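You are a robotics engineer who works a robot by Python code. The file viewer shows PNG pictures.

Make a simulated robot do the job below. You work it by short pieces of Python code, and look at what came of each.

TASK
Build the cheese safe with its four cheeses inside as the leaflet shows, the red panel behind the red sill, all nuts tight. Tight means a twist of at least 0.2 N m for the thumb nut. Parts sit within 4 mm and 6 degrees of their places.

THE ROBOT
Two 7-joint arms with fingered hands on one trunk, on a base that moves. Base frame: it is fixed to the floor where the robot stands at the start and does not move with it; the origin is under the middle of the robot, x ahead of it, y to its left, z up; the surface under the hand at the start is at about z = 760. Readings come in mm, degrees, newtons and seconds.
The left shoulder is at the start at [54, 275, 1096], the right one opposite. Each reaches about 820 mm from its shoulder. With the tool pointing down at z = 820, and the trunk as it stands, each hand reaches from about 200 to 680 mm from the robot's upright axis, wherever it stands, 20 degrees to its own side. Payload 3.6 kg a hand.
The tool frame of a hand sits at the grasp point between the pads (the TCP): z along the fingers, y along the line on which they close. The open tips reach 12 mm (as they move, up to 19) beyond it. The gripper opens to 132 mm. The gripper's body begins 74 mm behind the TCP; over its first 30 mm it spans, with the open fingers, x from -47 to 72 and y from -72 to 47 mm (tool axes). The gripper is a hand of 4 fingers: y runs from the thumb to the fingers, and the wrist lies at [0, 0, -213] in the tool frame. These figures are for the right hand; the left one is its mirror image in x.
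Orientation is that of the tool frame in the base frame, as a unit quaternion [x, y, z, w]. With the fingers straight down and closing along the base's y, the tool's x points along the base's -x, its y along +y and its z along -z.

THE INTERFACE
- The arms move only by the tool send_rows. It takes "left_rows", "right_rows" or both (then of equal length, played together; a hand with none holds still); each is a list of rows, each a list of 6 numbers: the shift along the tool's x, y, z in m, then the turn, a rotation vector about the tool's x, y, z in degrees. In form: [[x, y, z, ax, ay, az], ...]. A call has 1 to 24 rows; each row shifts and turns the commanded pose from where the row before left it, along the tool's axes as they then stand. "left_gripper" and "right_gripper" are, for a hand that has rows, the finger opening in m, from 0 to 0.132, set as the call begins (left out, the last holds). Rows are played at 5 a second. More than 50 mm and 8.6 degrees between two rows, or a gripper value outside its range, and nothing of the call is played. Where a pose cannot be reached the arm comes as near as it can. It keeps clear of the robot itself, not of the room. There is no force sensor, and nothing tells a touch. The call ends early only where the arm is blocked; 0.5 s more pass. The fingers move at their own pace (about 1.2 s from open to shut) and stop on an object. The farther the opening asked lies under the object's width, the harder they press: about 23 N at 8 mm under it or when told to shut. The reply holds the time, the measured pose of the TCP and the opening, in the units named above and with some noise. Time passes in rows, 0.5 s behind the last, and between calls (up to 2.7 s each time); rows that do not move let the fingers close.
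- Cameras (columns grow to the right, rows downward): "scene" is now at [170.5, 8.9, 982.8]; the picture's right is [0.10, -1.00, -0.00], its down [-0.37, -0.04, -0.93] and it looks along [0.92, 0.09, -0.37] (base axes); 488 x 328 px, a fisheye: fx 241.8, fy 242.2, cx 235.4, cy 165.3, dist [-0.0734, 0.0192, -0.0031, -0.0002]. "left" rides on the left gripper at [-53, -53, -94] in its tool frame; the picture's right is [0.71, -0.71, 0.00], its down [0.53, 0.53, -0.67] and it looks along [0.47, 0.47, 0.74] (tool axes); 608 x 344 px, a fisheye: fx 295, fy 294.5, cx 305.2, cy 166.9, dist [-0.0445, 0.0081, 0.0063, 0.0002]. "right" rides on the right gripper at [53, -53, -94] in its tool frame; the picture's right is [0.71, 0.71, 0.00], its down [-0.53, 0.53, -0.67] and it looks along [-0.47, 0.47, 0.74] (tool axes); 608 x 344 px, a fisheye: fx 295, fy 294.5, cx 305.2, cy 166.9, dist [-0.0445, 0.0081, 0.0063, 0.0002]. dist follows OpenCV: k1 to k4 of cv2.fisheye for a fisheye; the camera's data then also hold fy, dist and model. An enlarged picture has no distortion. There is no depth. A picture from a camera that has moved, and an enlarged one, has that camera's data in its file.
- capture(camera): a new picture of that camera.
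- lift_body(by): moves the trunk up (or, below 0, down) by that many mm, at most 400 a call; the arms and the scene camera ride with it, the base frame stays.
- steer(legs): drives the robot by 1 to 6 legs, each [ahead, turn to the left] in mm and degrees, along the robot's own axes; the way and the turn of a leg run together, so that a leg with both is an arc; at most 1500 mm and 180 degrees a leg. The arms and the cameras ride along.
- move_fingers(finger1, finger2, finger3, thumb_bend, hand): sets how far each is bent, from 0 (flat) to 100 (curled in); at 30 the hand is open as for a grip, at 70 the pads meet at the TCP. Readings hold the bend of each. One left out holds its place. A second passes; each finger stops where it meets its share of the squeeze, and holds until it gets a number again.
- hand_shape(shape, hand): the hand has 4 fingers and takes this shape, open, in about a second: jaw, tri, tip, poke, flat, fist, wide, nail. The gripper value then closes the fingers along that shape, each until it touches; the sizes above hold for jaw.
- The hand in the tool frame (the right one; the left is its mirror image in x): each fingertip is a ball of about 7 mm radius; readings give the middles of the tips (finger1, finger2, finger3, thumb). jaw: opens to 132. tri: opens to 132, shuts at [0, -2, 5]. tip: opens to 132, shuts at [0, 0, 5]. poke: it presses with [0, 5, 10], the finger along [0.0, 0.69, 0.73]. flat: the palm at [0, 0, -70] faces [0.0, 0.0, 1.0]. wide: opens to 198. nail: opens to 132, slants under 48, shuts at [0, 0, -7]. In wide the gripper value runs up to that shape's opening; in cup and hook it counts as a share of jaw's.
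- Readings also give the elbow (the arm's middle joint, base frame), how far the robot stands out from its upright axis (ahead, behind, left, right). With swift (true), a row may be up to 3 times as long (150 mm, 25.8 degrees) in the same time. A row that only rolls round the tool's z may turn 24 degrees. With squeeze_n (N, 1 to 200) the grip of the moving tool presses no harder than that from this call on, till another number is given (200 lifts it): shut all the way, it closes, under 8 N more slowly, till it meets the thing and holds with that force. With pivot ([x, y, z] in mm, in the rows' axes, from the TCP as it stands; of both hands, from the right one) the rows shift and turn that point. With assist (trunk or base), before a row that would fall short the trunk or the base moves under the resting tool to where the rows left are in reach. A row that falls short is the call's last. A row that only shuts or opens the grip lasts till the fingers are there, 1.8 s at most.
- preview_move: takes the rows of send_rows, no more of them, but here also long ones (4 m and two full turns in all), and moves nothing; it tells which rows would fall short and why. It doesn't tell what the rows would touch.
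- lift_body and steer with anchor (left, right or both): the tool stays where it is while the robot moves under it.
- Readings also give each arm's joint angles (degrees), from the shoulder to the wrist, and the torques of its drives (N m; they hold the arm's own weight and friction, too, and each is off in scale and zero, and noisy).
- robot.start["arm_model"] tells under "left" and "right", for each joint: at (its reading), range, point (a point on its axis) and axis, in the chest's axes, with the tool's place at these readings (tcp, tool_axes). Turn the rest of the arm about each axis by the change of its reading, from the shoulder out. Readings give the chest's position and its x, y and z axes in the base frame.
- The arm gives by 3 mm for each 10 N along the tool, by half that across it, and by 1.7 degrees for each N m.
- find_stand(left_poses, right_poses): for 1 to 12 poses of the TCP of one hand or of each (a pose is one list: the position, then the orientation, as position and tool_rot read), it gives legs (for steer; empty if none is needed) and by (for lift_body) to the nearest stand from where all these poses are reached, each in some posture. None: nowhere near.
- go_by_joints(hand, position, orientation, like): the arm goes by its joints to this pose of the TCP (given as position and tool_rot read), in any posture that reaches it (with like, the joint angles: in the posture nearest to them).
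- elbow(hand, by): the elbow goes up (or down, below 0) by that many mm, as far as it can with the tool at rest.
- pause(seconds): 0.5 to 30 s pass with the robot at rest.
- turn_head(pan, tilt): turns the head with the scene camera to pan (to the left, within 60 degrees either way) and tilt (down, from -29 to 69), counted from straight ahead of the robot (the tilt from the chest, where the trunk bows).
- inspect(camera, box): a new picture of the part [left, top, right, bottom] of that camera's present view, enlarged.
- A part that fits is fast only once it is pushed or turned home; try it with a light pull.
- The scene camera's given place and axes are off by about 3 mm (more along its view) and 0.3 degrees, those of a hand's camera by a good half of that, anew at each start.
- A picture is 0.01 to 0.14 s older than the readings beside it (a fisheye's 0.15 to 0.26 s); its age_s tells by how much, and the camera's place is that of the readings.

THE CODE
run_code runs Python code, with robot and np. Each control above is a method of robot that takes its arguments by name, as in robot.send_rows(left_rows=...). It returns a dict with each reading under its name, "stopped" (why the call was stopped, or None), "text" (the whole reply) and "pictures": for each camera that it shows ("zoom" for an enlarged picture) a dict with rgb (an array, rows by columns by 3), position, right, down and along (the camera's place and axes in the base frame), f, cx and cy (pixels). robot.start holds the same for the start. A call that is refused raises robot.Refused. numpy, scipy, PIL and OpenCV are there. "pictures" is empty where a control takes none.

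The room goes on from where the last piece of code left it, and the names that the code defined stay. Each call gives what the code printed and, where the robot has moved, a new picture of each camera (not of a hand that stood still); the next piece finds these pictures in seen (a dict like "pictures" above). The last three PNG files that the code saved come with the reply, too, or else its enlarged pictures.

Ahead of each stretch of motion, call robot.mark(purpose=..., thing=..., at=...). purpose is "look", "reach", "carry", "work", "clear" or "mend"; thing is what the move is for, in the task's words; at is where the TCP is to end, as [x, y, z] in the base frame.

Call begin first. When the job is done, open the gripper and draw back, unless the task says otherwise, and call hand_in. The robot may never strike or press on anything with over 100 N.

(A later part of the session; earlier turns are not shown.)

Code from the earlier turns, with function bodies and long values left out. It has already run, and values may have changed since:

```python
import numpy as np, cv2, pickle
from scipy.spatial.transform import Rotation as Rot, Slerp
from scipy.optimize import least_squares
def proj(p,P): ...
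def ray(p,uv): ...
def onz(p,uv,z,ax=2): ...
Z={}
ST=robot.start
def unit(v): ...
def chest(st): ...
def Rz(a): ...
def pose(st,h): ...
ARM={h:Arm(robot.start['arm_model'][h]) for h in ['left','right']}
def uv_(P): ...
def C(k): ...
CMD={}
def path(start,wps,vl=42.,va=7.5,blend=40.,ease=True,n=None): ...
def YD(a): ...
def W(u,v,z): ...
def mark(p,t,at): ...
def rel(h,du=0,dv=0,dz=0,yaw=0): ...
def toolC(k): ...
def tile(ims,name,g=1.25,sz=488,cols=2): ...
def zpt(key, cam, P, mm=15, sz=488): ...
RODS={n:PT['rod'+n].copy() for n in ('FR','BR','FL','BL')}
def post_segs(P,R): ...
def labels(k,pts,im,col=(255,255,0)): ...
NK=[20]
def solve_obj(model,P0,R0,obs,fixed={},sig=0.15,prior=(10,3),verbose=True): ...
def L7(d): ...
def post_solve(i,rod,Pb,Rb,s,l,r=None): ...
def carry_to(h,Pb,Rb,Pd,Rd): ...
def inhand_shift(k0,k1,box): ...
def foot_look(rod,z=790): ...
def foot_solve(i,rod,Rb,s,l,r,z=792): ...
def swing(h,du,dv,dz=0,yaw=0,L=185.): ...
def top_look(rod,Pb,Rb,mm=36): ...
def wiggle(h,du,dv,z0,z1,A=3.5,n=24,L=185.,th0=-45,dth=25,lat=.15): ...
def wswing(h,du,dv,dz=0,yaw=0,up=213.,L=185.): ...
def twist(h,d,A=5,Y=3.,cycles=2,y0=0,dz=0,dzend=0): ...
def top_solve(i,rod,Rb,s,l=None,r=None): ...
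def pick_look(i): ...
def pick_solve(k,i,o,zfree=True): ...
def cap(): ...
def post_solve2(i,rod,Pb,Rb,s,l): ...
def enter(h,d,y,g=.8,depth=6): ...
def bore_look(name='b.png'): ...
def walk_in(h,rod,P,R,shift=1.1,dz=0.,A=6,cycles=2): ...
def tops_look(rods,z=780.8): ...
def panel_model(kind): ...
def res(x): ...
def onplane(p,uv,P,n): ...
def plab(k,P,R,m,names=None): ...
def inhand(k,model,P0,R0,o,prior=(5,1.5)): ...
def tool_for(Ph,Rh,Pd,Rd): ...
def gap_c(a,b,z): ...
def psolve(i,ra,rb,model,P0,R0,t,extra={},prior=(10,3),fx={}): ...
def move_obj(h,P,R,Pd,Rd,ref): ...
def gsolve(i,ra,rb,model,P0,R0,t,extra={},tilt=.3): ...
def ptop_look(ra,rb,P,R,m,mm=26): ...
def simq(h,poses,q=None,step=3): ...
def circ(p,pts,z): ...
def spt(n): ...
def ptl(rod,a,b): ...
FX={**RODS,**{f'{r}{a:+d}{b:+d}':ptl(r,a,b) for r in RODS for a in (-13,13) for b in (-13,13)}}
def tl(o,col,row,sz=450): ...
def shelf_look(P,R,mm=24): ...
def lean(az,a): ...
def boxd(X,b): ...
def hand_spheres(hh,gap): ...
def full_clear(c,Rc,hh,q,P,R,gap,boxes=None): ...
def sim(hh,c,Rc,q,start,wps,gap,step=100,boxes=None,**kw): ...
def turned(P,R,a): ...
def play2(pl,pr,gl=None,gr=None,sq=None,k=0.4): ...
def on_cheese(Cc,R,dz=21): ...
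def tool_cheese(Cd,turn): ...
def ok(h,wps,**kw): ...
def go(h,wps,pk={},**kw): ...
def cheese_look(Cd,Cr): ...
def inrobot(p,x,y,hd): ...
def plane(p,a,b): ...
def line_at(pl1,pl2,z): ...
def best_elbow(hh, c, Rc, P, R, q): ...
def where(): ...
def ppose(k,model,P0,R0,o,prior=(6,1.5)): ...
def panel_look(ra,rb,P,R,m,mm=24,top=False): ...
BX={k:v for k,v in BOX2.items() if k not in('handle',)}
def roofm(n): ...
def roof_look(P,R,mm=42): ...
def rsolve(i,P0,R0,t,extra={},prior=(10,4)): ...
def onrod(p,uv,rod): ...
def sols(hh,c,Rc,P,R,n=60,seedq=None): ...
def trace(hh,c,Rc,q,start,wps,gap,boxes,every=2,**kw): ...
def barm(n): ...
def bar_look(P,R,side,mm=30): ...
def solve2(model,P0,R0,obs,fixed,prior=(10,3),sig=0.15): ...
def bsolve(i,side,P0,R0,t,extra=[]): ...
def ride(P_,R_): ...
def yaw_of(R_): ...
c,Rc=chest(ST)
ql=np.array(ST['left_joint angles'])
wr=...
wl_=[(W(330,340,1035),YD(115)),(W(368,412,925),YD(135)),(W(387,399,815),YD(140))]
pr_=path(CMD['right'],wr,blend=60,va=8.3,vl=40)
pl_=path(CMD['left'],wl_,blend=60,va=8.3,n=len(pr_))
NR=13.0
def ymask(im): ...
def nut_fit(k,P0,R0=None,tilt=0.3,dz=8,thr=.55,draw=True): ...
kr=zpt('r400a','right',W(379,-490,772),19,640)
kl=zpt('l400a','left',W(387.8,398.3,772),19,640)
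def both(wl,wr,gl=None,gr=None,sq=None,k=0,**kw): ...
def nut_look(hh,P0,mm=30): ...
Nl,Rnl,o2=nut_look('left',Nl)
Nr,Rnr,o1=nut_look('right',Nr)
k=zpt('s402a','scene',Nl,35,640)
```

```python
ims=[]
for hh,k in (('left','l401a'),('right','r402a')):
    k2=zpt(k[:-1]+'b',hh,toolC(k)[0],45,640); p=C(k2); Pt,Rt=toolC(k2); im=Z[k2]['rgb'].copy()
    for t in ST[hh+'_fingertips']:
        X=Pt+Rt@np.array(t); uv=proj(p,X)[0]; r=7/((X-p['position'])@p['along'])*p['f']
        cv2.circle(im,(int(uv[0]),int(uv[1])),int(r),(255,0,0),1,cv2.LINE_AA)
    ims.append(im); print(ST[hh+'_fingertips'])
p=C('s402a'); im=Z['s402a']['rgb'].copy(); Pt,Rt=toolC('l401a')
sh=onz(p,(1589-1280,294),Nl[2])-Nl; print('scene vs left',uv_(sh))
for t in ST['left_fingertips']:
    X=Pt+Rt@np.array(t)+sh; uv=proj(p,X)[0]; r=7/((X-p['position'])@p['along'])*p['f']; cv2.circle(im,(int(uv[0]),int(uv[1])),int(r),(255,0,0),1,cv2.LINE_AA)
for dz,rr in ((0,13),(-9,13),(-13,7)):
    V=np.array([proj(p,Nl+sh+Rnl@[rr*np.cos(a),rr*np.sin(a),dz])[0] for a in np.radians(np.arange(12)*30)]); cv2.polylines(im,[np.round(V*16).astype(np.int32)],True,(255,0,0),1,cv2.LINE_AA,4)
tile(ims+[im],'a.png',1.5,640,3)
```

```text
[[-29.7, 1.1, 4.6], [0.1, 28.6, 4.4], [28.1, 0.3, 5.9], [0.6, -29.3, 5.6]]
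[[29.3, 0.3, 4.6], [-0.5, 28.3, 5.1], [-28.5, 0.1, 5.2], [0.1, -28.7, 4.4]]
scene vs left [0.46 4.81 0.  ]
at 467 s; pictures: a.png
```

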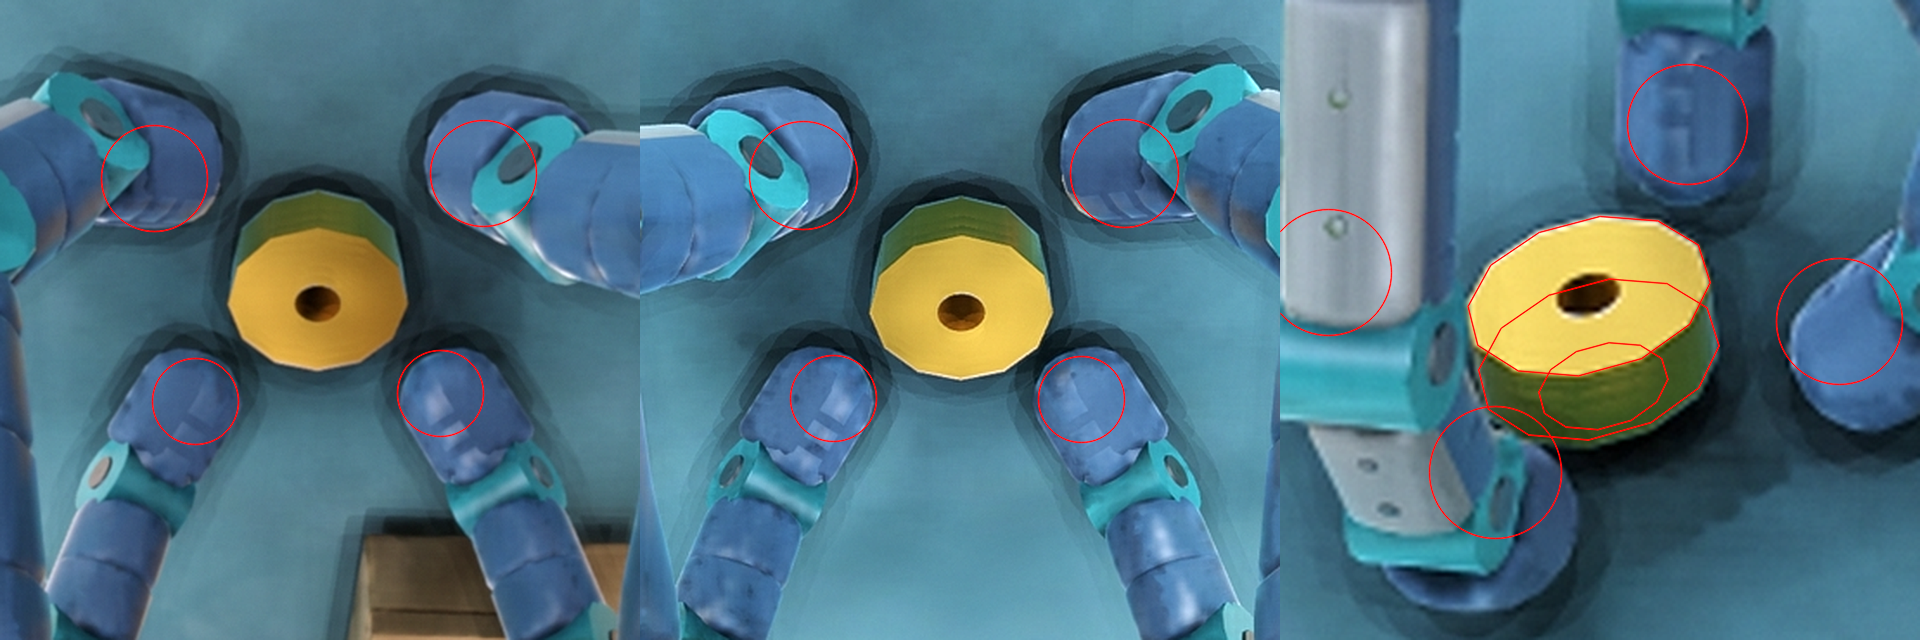

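```python
play2([CMD['left']],[CMD['right']],gl=0,gr=0,sq=16,k=0)
print(ST['left_fingertips'],ST['right_fingertips'])
mark('carry','thumb nuts',W(429.8,79.5,1025))
play2([rel('left',dz=d) for d in (3,10,22)],[rel('right',dz=d) for d in (3,10,22)],k=0)
print(ST['left_fingertips'],ST['right_fingertips'])
cap()
Nl,Rnl,o2=nut_look('left',Nl+[0,0,22]); Nr,Rnr,o1=nut_look('right',Nr+[0,0,22])
k=zpt('s404a','scene',Nl,35,640)
tile([o2,o1,Z[k]['rgb']],'a.png',1.5,640,3)
```

```text
left t=468 uv [386.8 397.9 776.9] d_uv [ 1.6  0.5 -0.6] d_rot [-0.02  0.22  0.07] gap 20.3 elbow [ 118.  410. 1098.] q [  28.   58.  -49.   85. -117.   70.   57.] tq [11.14, 7.16, 5.24, 1.12, 0.16, 0.01, 0.2]
right t=468 uv [ 377.2 -488.3  772.9] d_uv [-1.9 -0.1 -2.8] d_rot [-0.05 -0.01 -0.25] gap 22.2 elbow [ 404. -667. 1213.] q [  26.   87. -100.  131.   21.  -44.  -14.] tq [2.65, 6.22, 0.42, 4.8, -0.2, -0.09, 0.0]
[[-17.0, 1.0, 4.0], [-0.1, 14.9, 5.3], [15.3, 0.1, 5.1], [-0.3, -14.7, 4.6]] [[17.4, -0.1, 5.6], [0.5, 16.9, 5.3], [-15.1, 0.6, 4.5], [-0.1, -15.6, 4.0]]
left t=470 uv [387.  396.3 798.7] d_uv [ 1.8 -1.  -0.8] d_rot [-0.02  0.22  0.07] gap 20.3 elbow [ 117.  417. 1111.] q [  28.   60.  -48.   89. -115.   73.   58.] tq [10.56, 8.21, 5.33, 1.39, 0.19, 0.03, 0.23]
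right t=470 uv [ 379.1 -488.8  796.3] d_uv [-0.  -0.5 -1.4] d_rot [-0.05 -0.01 -0.25] gap 22.2 elbow [ 403. -672. 1235.] q [  27.   91. -100.  135.   22.  -45.  -15.] tq [2.98, 6.29, 0.44, 4.59, -0.18, 0.03, -0.01]
[[-17.0, 1.0, 4.0], [-0.1, 14.9, 5.3], [15.3, 0.1, 5.1], [-0.3, -14.7, 4.6]] [[17.4, -0.1, 5.6], [0.5, 16.9, 5.3], [-15.1, 0.6, 4.5], [-0.1, -15.6, 4.0]]
l403a top [386.94 396.57 795.29] from tool [-0.69 -0.9  -3.14] tool frame [0.1  1.13 3.14] tilt [ 0.02 -0.  ] flat vs finger 2.1 good 0.5
r404a top [ 376.33 -487.42  794.99] from tool [-0.99  1.06 -0.83] tool frame [0.43 1.38 0.83] tilt [-0.05  0.01] flat vs finger 3.5 good 0.93
at 469 s; pictures: scene, right, left, a.png
```

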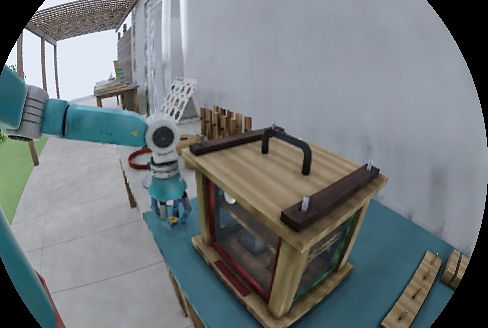

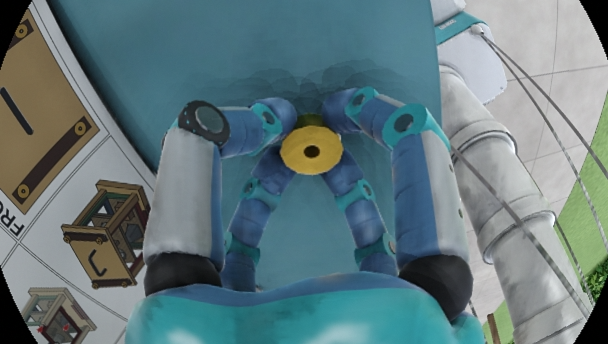

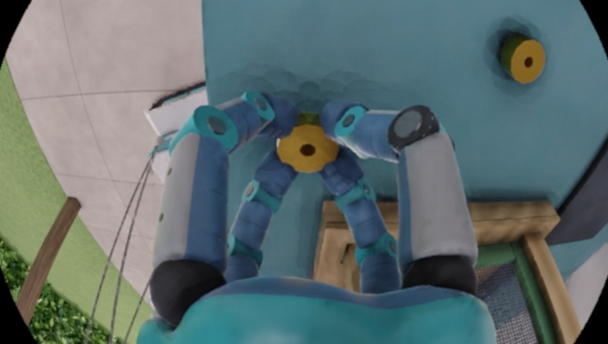

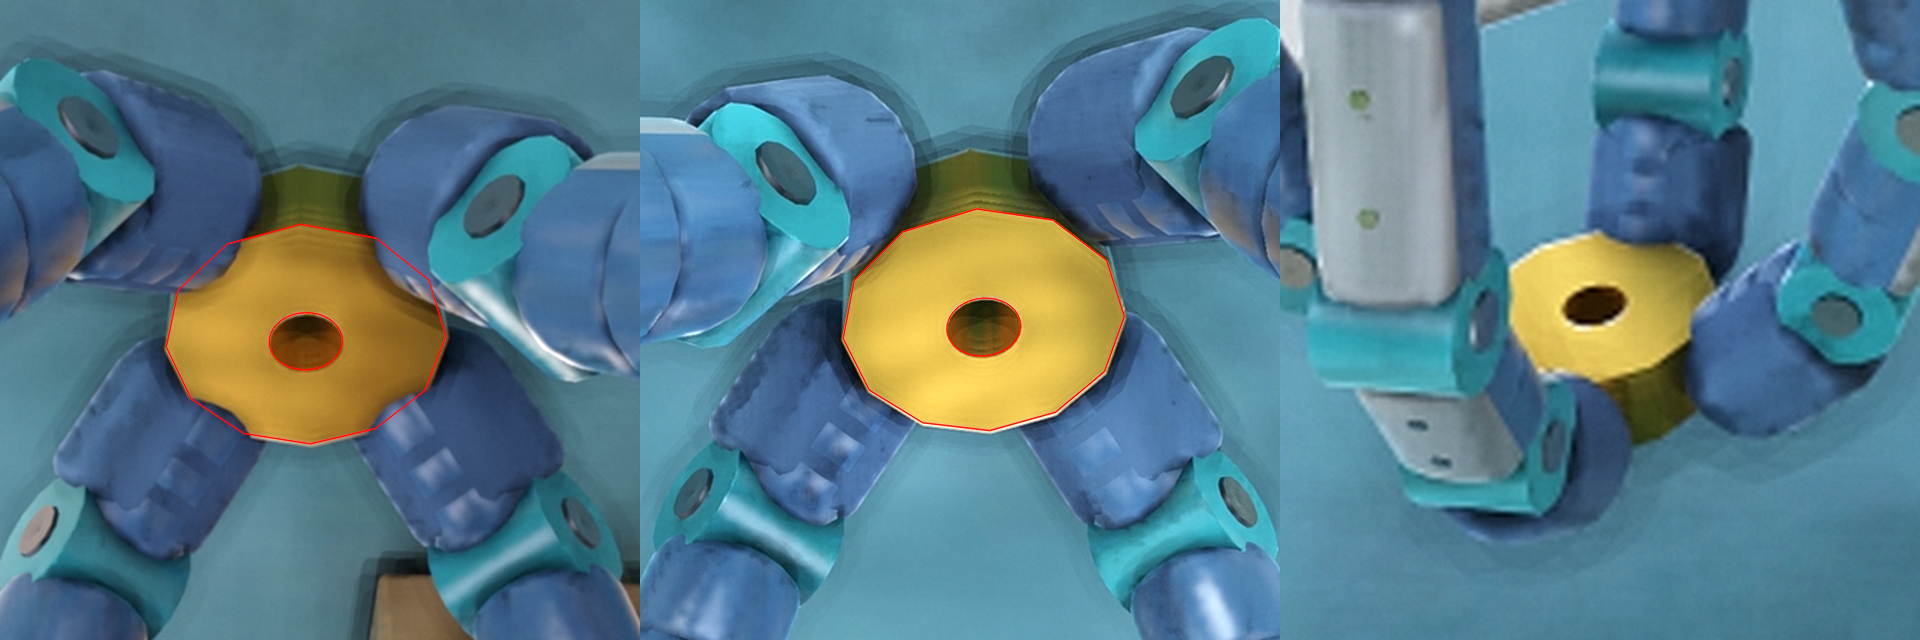

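```python
for k,P_ in (('l403a',Nl),('r404a',Nr)):
    a,b,o=nut_fit(k,P_,tilt=10)
    Pt,Rt=toolC(k); print('   axis in tool frame',np.degrees(-b[:,2]@Rt).round(1)[:2])
    V=[a+b@[NR*np.cos(t),NR*np.sin(t),-10] for t in np.radians(np.arange(12)*30)]; uv=np.array([proj(C(k),x)[0] for x in V]); print('   lower front vertex',uv[uv[:,1].argmin()])
a,b,o=nut_fit('r402a',Nr-[0,0,22],tilt=10); V=[a+b@[NR*np.cos(t),NR*np.sin(t),-10] for t in np.radians(np.arange(12)*30)]; uv=np.array([proj(C('r402a'),x)[0] for x in V]); print('   lower front vertex',uv[uv[:,1].argmin()])
a,b,o=nut_fit('l401a',Nl-[0,0,22],tilt=10); V=[a+b@[NR*np.cos(t),NR*np.sin(t),-10] for t in np.radians(np.arange(12)*30)]; uv=np.array([proj(C('l401a'),x)[0] for x in V]); print('   lower front vertex',uv[uv[:,1].argmin()])
```

```text
l403a top [386.94 396.62 795.35] from tool [-0.68 -0.85 -3.07] tool frame [0.07 1.08 3.07] tilt [ 0.02 -0.  ] flat vs finger 2.0 good 0.5
   axis in tool frame [-0.8  0.5]
   lower front vertex [298.58 162.73]
r404a top [ 376.34 -487.4   794.95] from tool [-0.98  1.08 -0.87] tool frame [0.41 1.4  0.87] tilt [-0.05  0.01] flat vs finger 3.5 good 0.93
   axis in tool frame [-2.4 -1.5]
   lower front vertex [329.44 147.94]
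r402a top [ 378.58 -487.26  770.84] from tool [ 0.07  0.58 -2.8 ] tool frame [-0.31  0.49  2.8 ] tilt [-0.  0.] flat vs finger 0.1 good 0.99
   lower front vertex [322.98 145.78]
l401a top [388.4  396.78 770.37] from tool [-0.49 -0.52 -4.82] tool frame [0.   0.72 4.82] tilt [-0.    0.01] flat vs finger 0.1 good 0.99
   lower front vertex [320.84 135.84]
at 469 s; pictures: none, as the robot has not moved
```

```python
HN={}
for hh,k,P_ in (('left','l403a',Nl),('right','r404a',Nr)):
    a,b,o=nut_fit(k,P_,tilt=2); Pt,Rt=toolC(k); HN[hh]=((a-Pt)@Rt,b[:,2]@Rt)
def nut_tool(hh,top,yaw):
    """tool pose that puts the held nut level with its top centre at top"""
    ph,nh=HN[hh]; R_=YD(yaw); n=R_@nh; ax=np.cross(n,[0,0,1.]); R_=Rot.from_rotvec(ax/max(np.linalg.norm(ax),1e-9)*np.arcsin(np.linalg.norm(ax))).as_matrix()@R_
    return top-R_@ph,R_
c,Rc=chest(ST); qr=np.array(ST['right_joint angles']); ql=np.array(ST['left_joint angles'])
YR=172; YL=232
wr2=[(W(385,-478,816),YD(24)),(W(408,-420,818),YD(22)),(W(438,-270,845),YD(25)),(W(480,-130,965),YD(45)),(W(540,-30,1058),YD(105)),nut_tool('right',RODS['BR']+[0,0,30],YR)]
q2=trace('right',c,Rc,qr,CMD['right'],wr2,26,BX,blend=60,every=3,va=8.3)
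wl2=[(W(385,402,850),YD(140)),(W(385,415,985),YD(155)),(W(405,370,1062),YD(190)),nut_tool('left',RODS['FL']+[0,0,30],YL)]
q2l=trace('left',c,Rc,ql,CMD['left'],wl2,26,BX,blend=60,every=2,va=8.3)
for hh,q_,rod,y0 in (('right',q2,'BR',YR),('left',q2l,'FL',YL)):
    for j in range(0,15):
        q_,e=ARM[hh].ik(Rc.T@(RODS[rod]+[0,0,18]-c),Rc.T@YD(y0-23.5*j),q_,40,0)
        if j%7==0: print(hh,j,q_.round(),round(e,1))
```

```text
l403a top [386.94 396.6  795.34] from tool [-0.68 -0.86 -3.09] tool frame [0.08 1.09 3.09] tilt [ 0.02 -0.  ] flat vs finger 2.0 good 0.5
r404a top [ 376.34 -487.4   794.96] from tool [-0.98  1.08 -0.86] tool frame [0.41 1.4  0.86] tilt [-0.05  0.01] flat vs finger 3.5 good 0.93
0 [ 384 -478  811] e0 [ 29  92 -99 138  26 -47 -15] [ 403 -670 1244] {}
3 [ 420 -360  829] e0 [ 41  73 -92 140  40 -67  -8] [ 470 -612 1179] {}
6 [ 445 -248  866] e0 [ 53  55 -86 134  55 -79  -6] [ 530 -516 1154] {}
9 [ 471 -162  937] e0 [ 68  44 -79 126  72 -85 -16] [ 566 -433 1190] {}
12 [ 496 -105  989] e0 [ 77  38 -76 116  82 -87 -41] [ 576 -382 1227] {}
15 [ 521  -62 1028] e0 [ 83  33 -73 104  88 -89 -70] [ 575 -346 1253] {}
18 [ 542  -23 1049] e0 [  87   27  -73   93   90  -90 -100] [ 569 -311 1266] {}
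21 [ 562   20 1055] e0 [  91   19  -73   78   90  -91 -131] [ 554 -265 1271] {'hand': (44, 'rodBR')}
24 [ 581   61 1053] e0 [  93   10  -74   60   90  -91 -163] [ 530 -219 1272] {'hand': (19, 'rodBR')}
26 [ 589   80 1052] e51 [ 102   12  -92   56  107  -80 -172] [ 526 -218 1312] {'hand': (23, 'rodBR')}
0 [385 399 822] e0 [  29   63  -46   93 -113   75   60] [ 110  425 1125] {'wrist': (30, 'roof'), 'fore': (35, 'roof')}
2 [385 407 902] e0 [  31   70  -41  100 -107   82   68] [ 101  440 1165] {'body': (30, 'roof')}
4 [387 409 971] e0 [  35   75  -37  104 -100   89   78] [ 100  447 1196] {}
6 [ 394  394 1021] e0 [ 40  75 -34 106 -97  96  98] [ 111  449 1210] {'hand': (42, 'roof')}
8 [ 403  373 1047] e0 [ 44  73 -33 108 -95 101 119] [ 128  447 1214] {}
10 [ 413  347 1058] e0 [ 47  70 -34 110 -95 104 140] [ 148  443 1210] {'hand': (35, 'rodFL')}
12 [ 423  319 1056] e0 [ 50  66 -35 111 -97 105 161] [ 169  436 1201] {'hand': (23, 'rodFL')}
14 [ 430  300 1054] e6 [  45   56  -26  111 -104  115  172] [ 191  415 1153] {'hand': (24, 'rodFL')}
right 0 [ 100.   14.  -93.   57.  108.  -77. -172.] 58.7
right 7 [ 108.    6. -106.   51.  125.  -72.  -21.] 0.0
right 14 [ 118.    1. -129.   51.  153.  -64.  133.] 0.0
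left 0 [  42.   54.  -25.  111. -107.  115.  172.] 1.4
left 7 [ 49.  62. -37. 112. -99. 105.  11.] 0.0
left 14 [  53.   66.  -44.  112.  -96.   99. -153.] 0.0
at 469 s; pictures: none, as the robot has not moved
```

```python
YR=148; YL=210
wr2=[(W(385,-478,816),YD(24)),(W(408,-420,818),YD(22)),(W(438,-270,845),YD(25)),(W(480,-130,965),YD(45)),(W(540,-30,1060),YD(95)),nut_tool('right',RODS['BR']+[0,0,30],YR)]
wl2=[(W(385,402,850),YD(140)),(W(385,415,985),YD(150)),(W(405,370,1062),YD(178)),nut_tool('left',RODS['FL']+[0,0,30],YL)]
sim('right',c,Rc,qr,CMD['right'],wr2,26,boxes=BX,blend=60,va=8.3); sim('left',c,Rc,ql,CMD['left'],wl2,26,boxes=BX,blend=60,va=8.3)
mark('carry','thumb nuts',RODS['BR']+[0,0,14])
both(wl2,wr2,blend=60,va=8.3,vl=38,k=0.3)
cap()
ROD={'left':'FL','right':'BR'}
def nut_rod_look(mm=24):
    NK[0]+=1; i=NK[0]; ims=[]; out={}
    for row,cam in enumerate(('own','scene')):
        for hh in ('left','right'):
            if hh not in ROD: ims.append(np.zeros((640,640,3),np.uint8)); continue
            rod=RODS[ROD[hh]]; Pt,Rt=pose(hh) if False else CMD[hh]; top=Pt+Rt@HN[hh][0]
            ctr=(top+rod-[0,0,14])/2; cm=hh if cam=='own' else 'scene'
            k=zpt(f'{cm[0]}{i}{hh[0].replace("l","a").replace("r","b")}',cm,ctr,max(mm,(top[2]-rod[2]+14)*.6),640)
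            if cam=='own':
                Pt,Rt=toolC(k); a,b,im=nut_fit(k,Pt+Rt@HN[hh][0],tilt=2); out[hh]=(a,b,k)
            else: im=Z[k]['rgb'].copy()
            ims.append(labels(k,{'tip':rod,'base':rod-[0,0,16.3],'nut':out[hh][0]},im,(255,0,255)))
    tile(ims,'a.png',1.5,640,2); print('pictures',i); return i,out
i,NO=nut_rod_look()
```

```text
n 24 err 0.0 end q [  95.    4.  -74.   48.   90.  -92. -157.] elbow [ 510. -190. 1271.] j7 -157.0 -4.0 j6 92.0 {'hand': (20, 'rodBR', 21)}
  n 13 err 0.0 end q [ 51.  64. -37. 112. -97. 105. 154.] elbow [ 183.  431. 1198.] j7 60.0 154.0 j6 105.0 {'wrist': (30, 'roof', 0), 'fore': (35, 'roof', 0), 'body': (29, 'roof', 2), 'hand': (22, 'rodFL', 11)}
left t=476 uv [ 431.5  300.6 1051.3] d_uv [ 1.2  0.7 -2.7] d_rot [ 0.11  0.01 -0.01] gap 20.3 elbow [ 181.  435. 1209.] q [ 53.  65. -40. 112. -96. 103. 154.] tq [13.57, 5.19, 5.51, -0.1, 0.09, -0.05, 0.16]
right t=476 uv [ 589.7   80.  1050.1] d_uv [-0.2  0.2 -1.6] d_rot [ 0.06 -0.4  -0.03] gap 21.7 elbow [ 510. -194. 1269.] q [  94.    4.  -73.   49.   88.  -92. -156.] tq [12.98, 2.69, 2.35, 0.69, -0.3, 0.06, -0.02]
l405a top [ 401.04  305.21 1089.49] from tool [-31.29   4.05  36.92] tool frame [-24.49 -19.55 -37.1 ] tilt [0.31 0.2 ] flat vs finger -3.4 good 0.15
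r405b top [ 588.27   78.78 1051.05] from tool [-0.35  0.22 -0.09] tool frame [-0.42 -0.    0.07] tilt [-0.04  0.03] flat vs finger 10.1 good 0.7
pictures 405
at 476 s; pictures: scene, right, left, a.png
```

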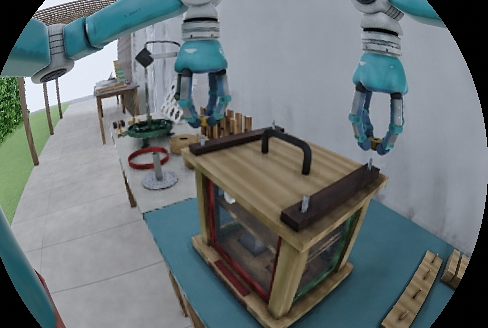

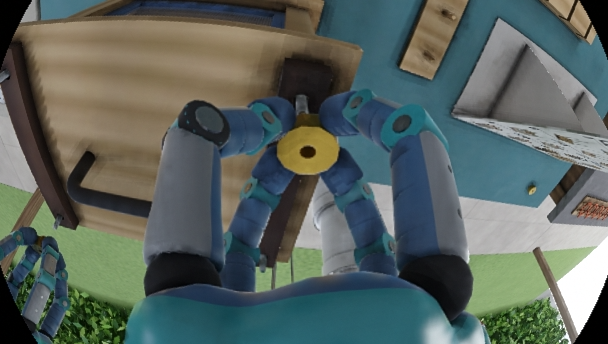

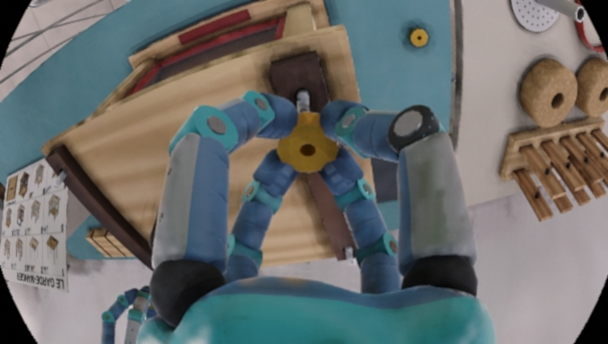

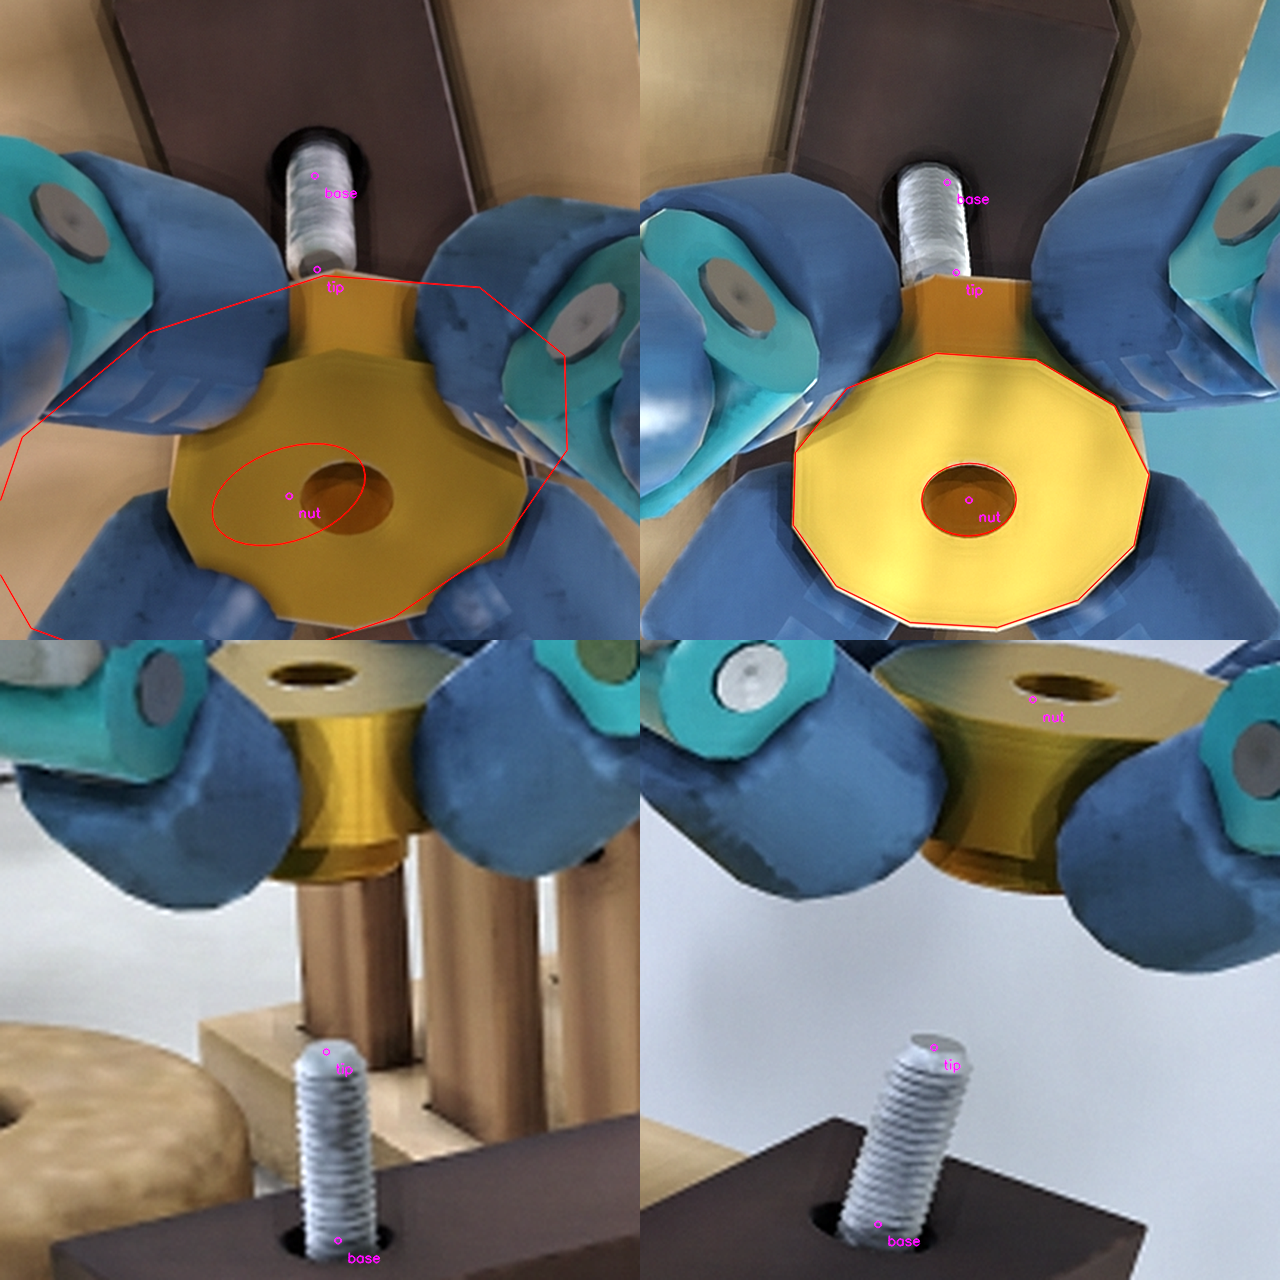

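```python
ims=[]
for k,c_ in (('l405a',(321,230)),('r405b',(296,240))):
    im=Z[k]['rgb']; x,y=c_; ims.append(cv2.resize(im[y-80:y+80,x-80:x+80],(640,640),interpolation=cv2.INTER_CUBIC))
tile(ims,'a.png',1.1,640,2); print(Z['l405a']['rgb'].shape,Z['r405b']['rgb'].shape)
```

```text
(640, 640, 3) (640, 640, 3)
at 476 s; pictures: a.png
```

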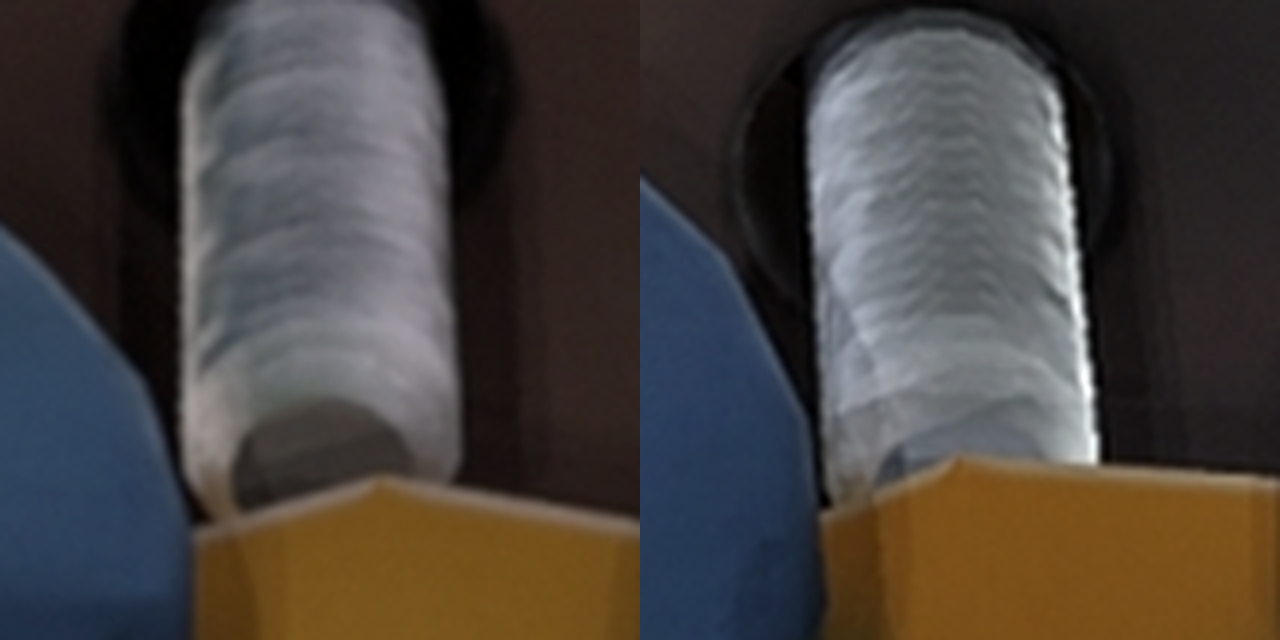

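```python
def nutm(n): return {'c':np.zeros(3),'b':np.array([0,0,-13.])}[n]
for n in RODS: FX[n+'low']=RODS[n]-[0,0,16.3]
def nsolve(rod,obs,P0):
    P,R=solve2(nutm,P0,np.eye(3),obs,FX,prior=(10,1)); d=uv_(P-RODS[rod]); print(rod,'nut top from rod tip',d.round(2)); return P
PL=nsolve('FL',[('l405a','c',(347,498)),('l405a','FL',(322,269.5)),('s405a','c',(313,35)),('s405a','FL',(330,407))],RODS['FL']+[0,0,30])
PR=nsolve('BR',[('r405b','c',(329,499)),('r405b','BR',(296.5,284.3)),('s405b','c',(426,47)),('s405b','BR',(297,402))],RODS['BR']+[0,0,30])
for hh,k,P_,rod,uv in (('left','l405a',PL,'FL',(318.5,172)),('right','r405b',PR,'BR',(287,203))):
    Pt,Rt=toolC(k); print(hh,'in tool',((P_-Pt)@Rt).round(2),'cmd-tool',uv_(CMD[hh][0]-Pt).round(1)); FX[rod+'hole']=onz(C(k),uv,1004.6); print(' hole from rod',uv_(FX[rod+'hole']-RODS[rod]))
print(uv_(onz(C('s405a'),(338,603),1004.6)-RODS['FL']),uv_(onz(C('s405b'),(235,590),1004.6)-RODS['BR']))
```

```text
sd [0.21 0.24 0.22 1.   1.   1.  ] off: []
FL nut top from rod tip [ 1.06  1.12 30.05]
sd [0.29 0.21 0.2  1.   1.   1.  ] off: []
BR nut top from rod tip [ 0.79 -0.83 30.69]
left in tool [-0.49  0.42  1.67] cmd-tool [-1.5 -0.6  0.5]
 hole from rod [ -0.36   0.02 -16.34]
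right in tool [ 0.19 -0.58 -0.88] cmd-tool [-0.   2.8  0.5]
 hole from rod [ -1.    -0.02 -16.28]
[ -0.87  -1.3  -16.34] [ -2.54  -0.73 -16.28]
at 476 s; pictures: none, as the robot has not moved
```

```python
from scipy.ndimage import map_coordinates
def nut_edge(k,P0,tilt=4,dz=3,quiet=False,pos=2.5):
    p=C(k); im=Z[k]['rgb']; f=cv2.GaussianBlur(im.astype(np.float32),(0,0),1.3); o=p['position']
    pxmm=p['f']/((P0-o)@p['along'])
    def un(x): return P0+x[:3],Rot.from_rotvec(np.radians([x[3],x[4],0])).as_matrix()@Rz(x[5])
    def pj(X): d=X-o; z=d@p['along']; return np.c_[p['cx']+p['f']*(d@p['right'])/z,p['cy']+p['f']*(d@p['down'])/z]
    A=np.radians(np.arange(13)*30); V=np.c_[NR*np.cos(A),NR*np.sin(A),0*A]; ts=np.linspace(.15,.85,6)
    M=np.concatenate([V[i]+(V[i+1]-V[i])*ts[:,None] for i in range(12)]); Nn=np.repeat([unit(V[i]+V[i+1]) for i in range(12)],6,0)
    B=np.radians(np.arange(24)*15); M=np.r_[M,np.c_[3.4*np.cos(B),3.4*np.sin(B),0*B]]; Nn=np.r_[Nn,np.c_[np.cos(B),np.sin(B),0*B]]
    best=None
    for a0 in np.arange(0,30,5.):
        x=np.r_[0,0,0,0,0,a0].astype(float)
        for rad in (1.1,.7,.45,.3):
            P_,R_=un(x); U=pj(P_+M@R_.T); n2=pj(P_+(M+.1*Nn)@R_.T)-U; n2/=np.linalg.norm(n2,axis=1)[:,None]
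            s=np.arange(-rad*pxmm,rad*pxmm+.01,.5); G=U[:,None]+n2[:,None]*s[None,:,None]
            col=np.stack([map_coordinates(f[...,c_],[G[...,1],G[...,0]],order=1,mode='nearest') for c_ in range(3)],-1)
            g=np.linalg.norm(np.gradient(col,axis=1),axis=2)*2; j=g.argmax(1); E=G[np.arange(len(j)),j]; w=np.clip(g.max(1)/4,0,1)*((j>0)&(j<len(s)-1))*(E.min(1)>2)*(E.max(1)<im.shape[0]-3)
            def res(x):
                P_,R_=un(x); return np.r_[w*((pj(P_+M@R_.T)-E)*n2).sum(1)/pxmm/.07,x[0]/pos,x[1]/pos,x[2]/dz,x[3]/tilt,x[4]/tilt]
            r=least_squares(res,x,loss='cauchy',f_scale=1.5); x=r.x
        sc=np.mean((np.abs(r.fun[:-5])<1.7)*w)
        if best is None or sc>best[0]: best=(sc,x)
    P_,R_=un(best[1]); out=im.copy()
    cv2.polylines(out,[np.round(pj(P_+V@R_.T)*16).astype(np.int32),np.round(pj(P_+M[72:]@R_.T)*16).astype(np.int32)],True,(255,0,0),1,cv2.LINE_AA,4)
    Pt,Rt=toolC(k)
    if not quiet: print(k,'top',uv_(P_).round(2),'tool frame',((P_-Pt)@Rt).round(2),'tilt deg',np.degrees(uv_(R_[:,2])[:2]).round(1),'in tool',np.degrees(-R_[:,2]@Rt).round(1)[:2],'flat',round((yaw_of(R_)+15-yaw_of(Rt)+15)%30-15,1),'score',round(best[0],2))
    return P_,R_,out
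a1,b1,o1=nut_edge('l405a',PL); a2,b2,o2=nut_edge('r405b',PR); tile([o1,o2],'a.png',1.5,640,2)
print(np.degrees(uv_(toolC('l405a')[1][:,2])[:2]),np.degrees(uv_(toolC('r405b')[1][:,2])[:2]))
```

```text
l405a top [ 432.01  300.16 1050.99] tool frame [-0.46  0.5   1.67] tilt deg [-0.  -0.8] in tool [-0.5 -0. ] flat 3.4 score 0.7
r405b top [ 589.69   77.49 1051.16] tool frame [-0.26 -0.22 -0.48] tilt deg [-1.6  2.5] in tool [-0.2  0.1] flat 10.4 score 0.97
[0.45 1.02] [ 1.75 -2.45]
at 476 s; pictures: a.png
```

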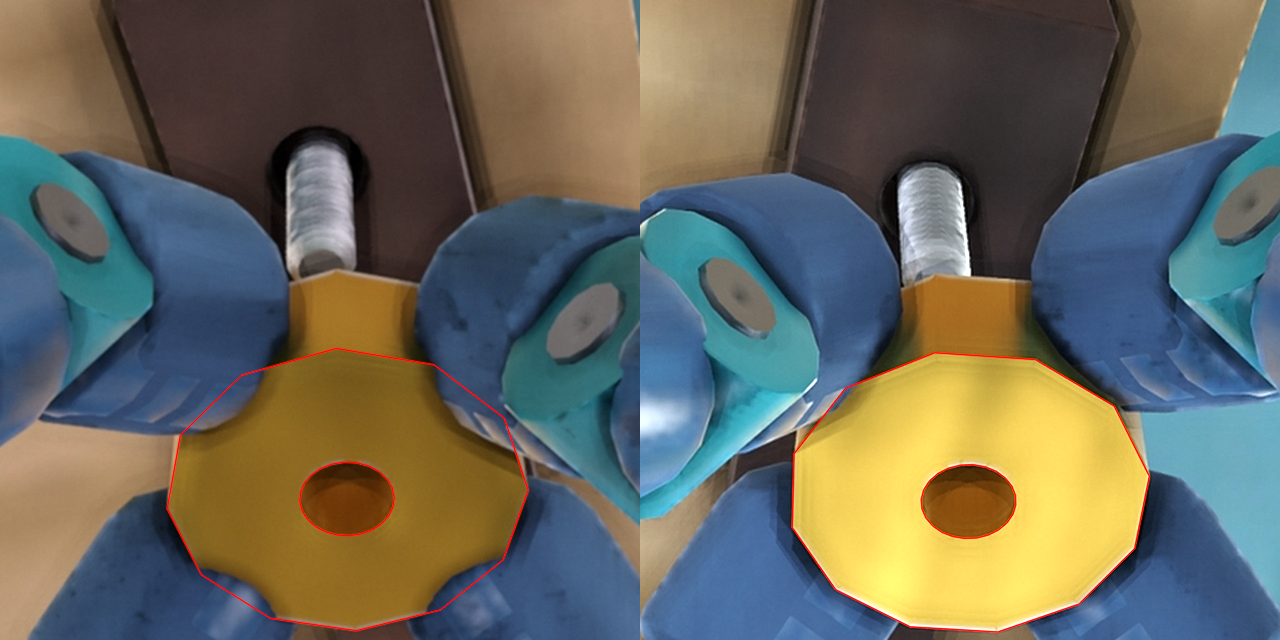

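```python
HN={'left':(np.array([-.46,.5,1.67]),np.array([0,0,-1.])),'right':(np.array([-.1,-.35,-.6]),np.array([0,0,-1.]))}
YL=220; YR=156
TL=(CMD['left'][0]-(PL-RODS['FL'])+[0,0,17],YD(YL)); TR=(CMD['right'][0]-(PR-RODS['BR'])+[0,0,17],YD(YR))
both([TL],[TR],vl=5,va=4,k=0)
cap()
def nut_rod_look(mm=24,own=True):
    NK[0]+=1; i=NK[0]; ims=[]; out={}
    for row,cam in enumerate(('own','scene')):
        for hh in ('left','right'):
            if hh not in ROD: ims.append(np.zeros((640,640,3),np.uint8)); continue
            rod=RODS[ROD[hh]]; Pt,Rt=CMD[hh]; top=Pt+Rt@HN[hh][0]
            ctr=(top+rod-[0,0,14])/2; cm=hh if cam=='own' else 'scene'
            k=zpt(f'{cm[0]}{i}{"a" if hh=="left" else "b"}',cm,ctr,max(mm,(top[2]-rod[2]+14)*.6),640)
            if cam=='own':
                Pt,Rt=toolC(k); a,b,im=nut_edge(k,Pt+Rt@HN[hh][0]); out[hh]=(a,b,k); HN[hh]=((a-Pt)@Rt,HN[hh][1])
            else: im=Z[k]['rgb'].copy()
            ims.append(labels(k,{'tip':rod,'base':rod-[0,0,16.3],'nut':out[hh][0]},im,(255,0,255)))
    tile(ims,'a.png',1.5,640,2); print('pictures',i); return i,out
i,NO=nut_rod_look()
```

```text
left t=478 uv [ 430.6  299.5 1039.2] d_uv [ 1.1  0.4 -1. ] d_rot [ 0.14 -0.08  0.05] gap 20.3 elbow [ 176.  436. 1204.] q [ 52.  66. -42. 112. -97. 101. 164.] tq [13.29, 5.51, 6.08, -0.09, 0.26, 0.06, 0.1]
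right t=478 uv [ 587.9   79.2 1037.8] d_uv [-1.1 -1.5  0.3] d_rot [ 0.1   0.33 -0.14] gap 21.7 elbow [ 520. -201. 1256.] q [  92.    6.  -72.   52.   88.  -89. -164.] tq [12.63, 2.5, 2.48, 1.53, -0.26, 0.02, 0.03]
l406a top [ 431.36  298.54 1038.82] tool frame [-0.54  0.48  1.66] tilt deg [ 0.3 -0. ] in tool [-0.4 -0.1] flat 3.2 score 0.71
r406b top [ 586.55   79.84 1037.26] tool frame [-0.28 -0.23 -0.41] tilt deg [ 0.5 -0.3] in tool [-0.2 -0.1] flat 10.3 score 0.97
pictures 406
at 478 s; pictures: scene, right, left, a.png
```

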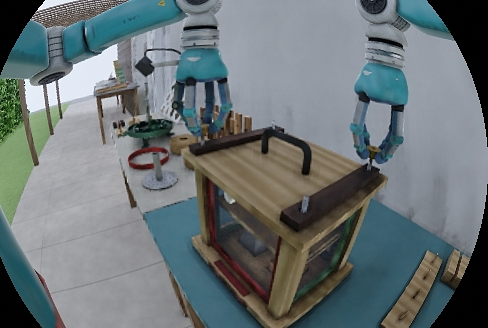

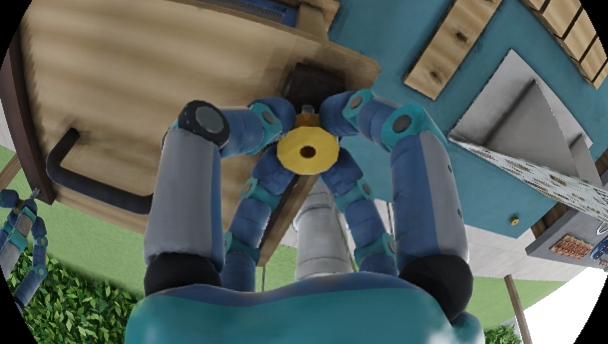

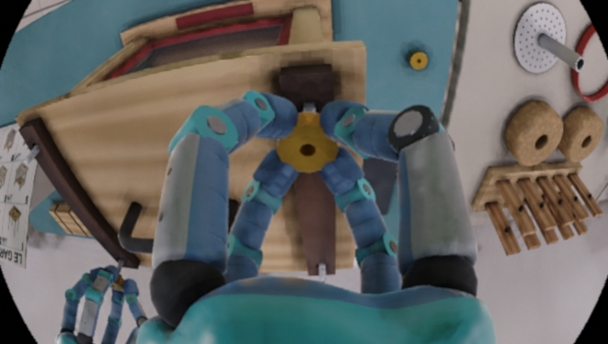

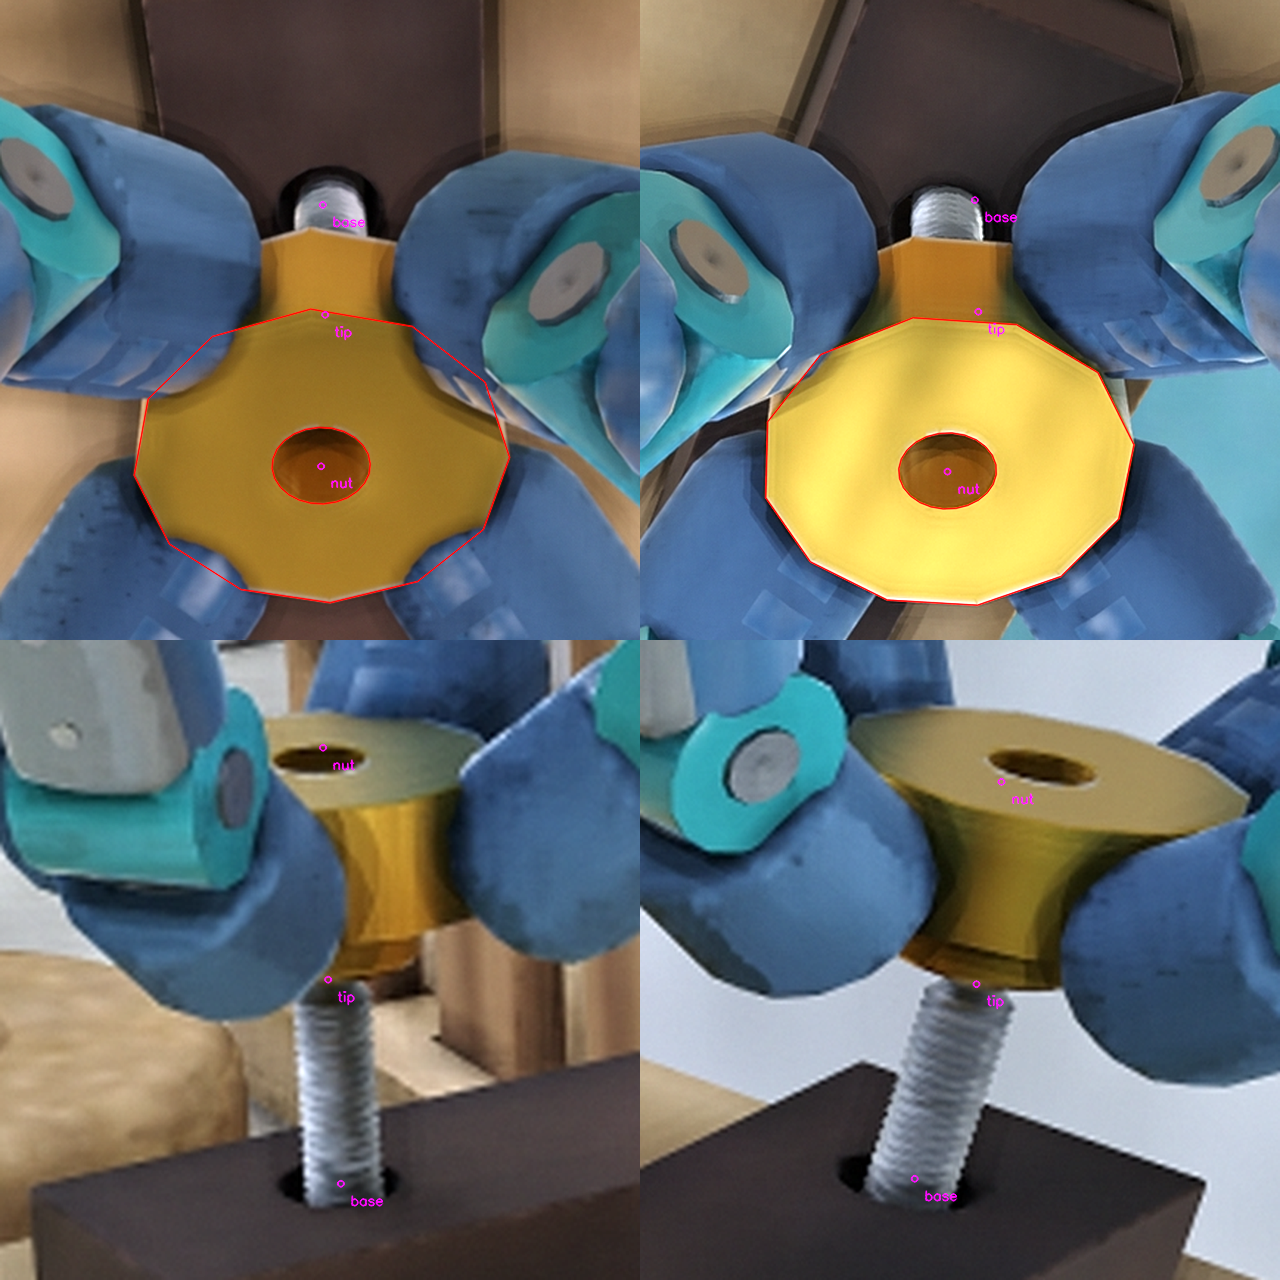

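```python
def holecal(rod,k,uv):
    p=C(k); d=ray(p,uv); X=FX[rod+'hole']; FX[rod+'holeS']=p['position']+d*((X-p['position'])@d)
holecal('FL','s405a',(338,603)); holecal('BR','s405b',(235,590))
AX=lambda r:(r,r+'low')
PL=nsolve('FL',[('l406a','c',(321,466)),('l406a','FLhole',(328,208)),('l406a',AX('FL'),(330,220)),('s406a','c',(319,120)),('s406a','FLholeS',(338,544)),('s406a',AX('FL'),(333,365))],RODS['FL']+[0,0,17])
PR=nsolve('BR',[('r406b','c',(308,471)),('r406b','BRhole',(300,227)),('r406b',AX('BR'),(307,225)),('s406b','c',(402,127)),('s406b','BRholeS',(265,540)),('s406b',AX('BR'),(327,365))],RODS['BR']+[0,0,17])
```

```text
sd [0.21 0.24 0.24 1.   1.   1.  ] off: []
FL nut top from rod tip [-0.04 -0.95 16.76]
sd [0.3  0.21 0.2  1.   1.   1.  ] off: []
BR nut top from rod tip [-0.19 -0.13 16.62]
at 478 s; pictures: none, as the robot has not moved
```

```python
both([rel('left',0,0.9,-0.8),rel('left',0,0.9,-4.6)],[rel('right',0.1,0.1,-0.8),rel('right',0.1,0.1,-4.5)],vl=1.6,blend=0,k=0)
cap(); i,NO=nut_rod_look()
```

```text
left t=480 uv [ 429.4  301.9 1035.8] d_uv [-0.2  2.   0.2] d_rot [ 0.14 -0.08 -0.1 ] gap 20.3 elbow [ 178.  437. 1200.] q [ 52.  65. -42. 112. -97. 100. 164.] tq [13.25, 5.57, 5.89, 0.2, 0.2, 0.04, 0.18]
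right t=480 uv [ 588.2   80.7 1032.2] d_uv [-0.8 -0.1 -0.8] d_rot [ 0.07  0.22 -0.14] gap 21.7 elbow [ 519. -200. 1252.] q [  91.    6.  -72.   51.   88.  -89. -164.] tq [13.13, 2.66, 2.72, 1.36, -0.19, 0.23, 0.0]
l407a top [ 432.38  298.02 1033.28] tool frame [-0.53  0.5   1.75] tilt deg [0.2 0.3] in tool [-0.7  0.3] flat 3.2 score 0.69
r407b top [ 586.62   79.78 1031.41] tool frame [-0.29 -0.15 -0.42] tilt deg [ 0.4 -0. ] in tool [-0.1  0.1] flat 10.4 score 0.97
pictures 407
at 480 s; pictures: scene, right, left, a.png
```

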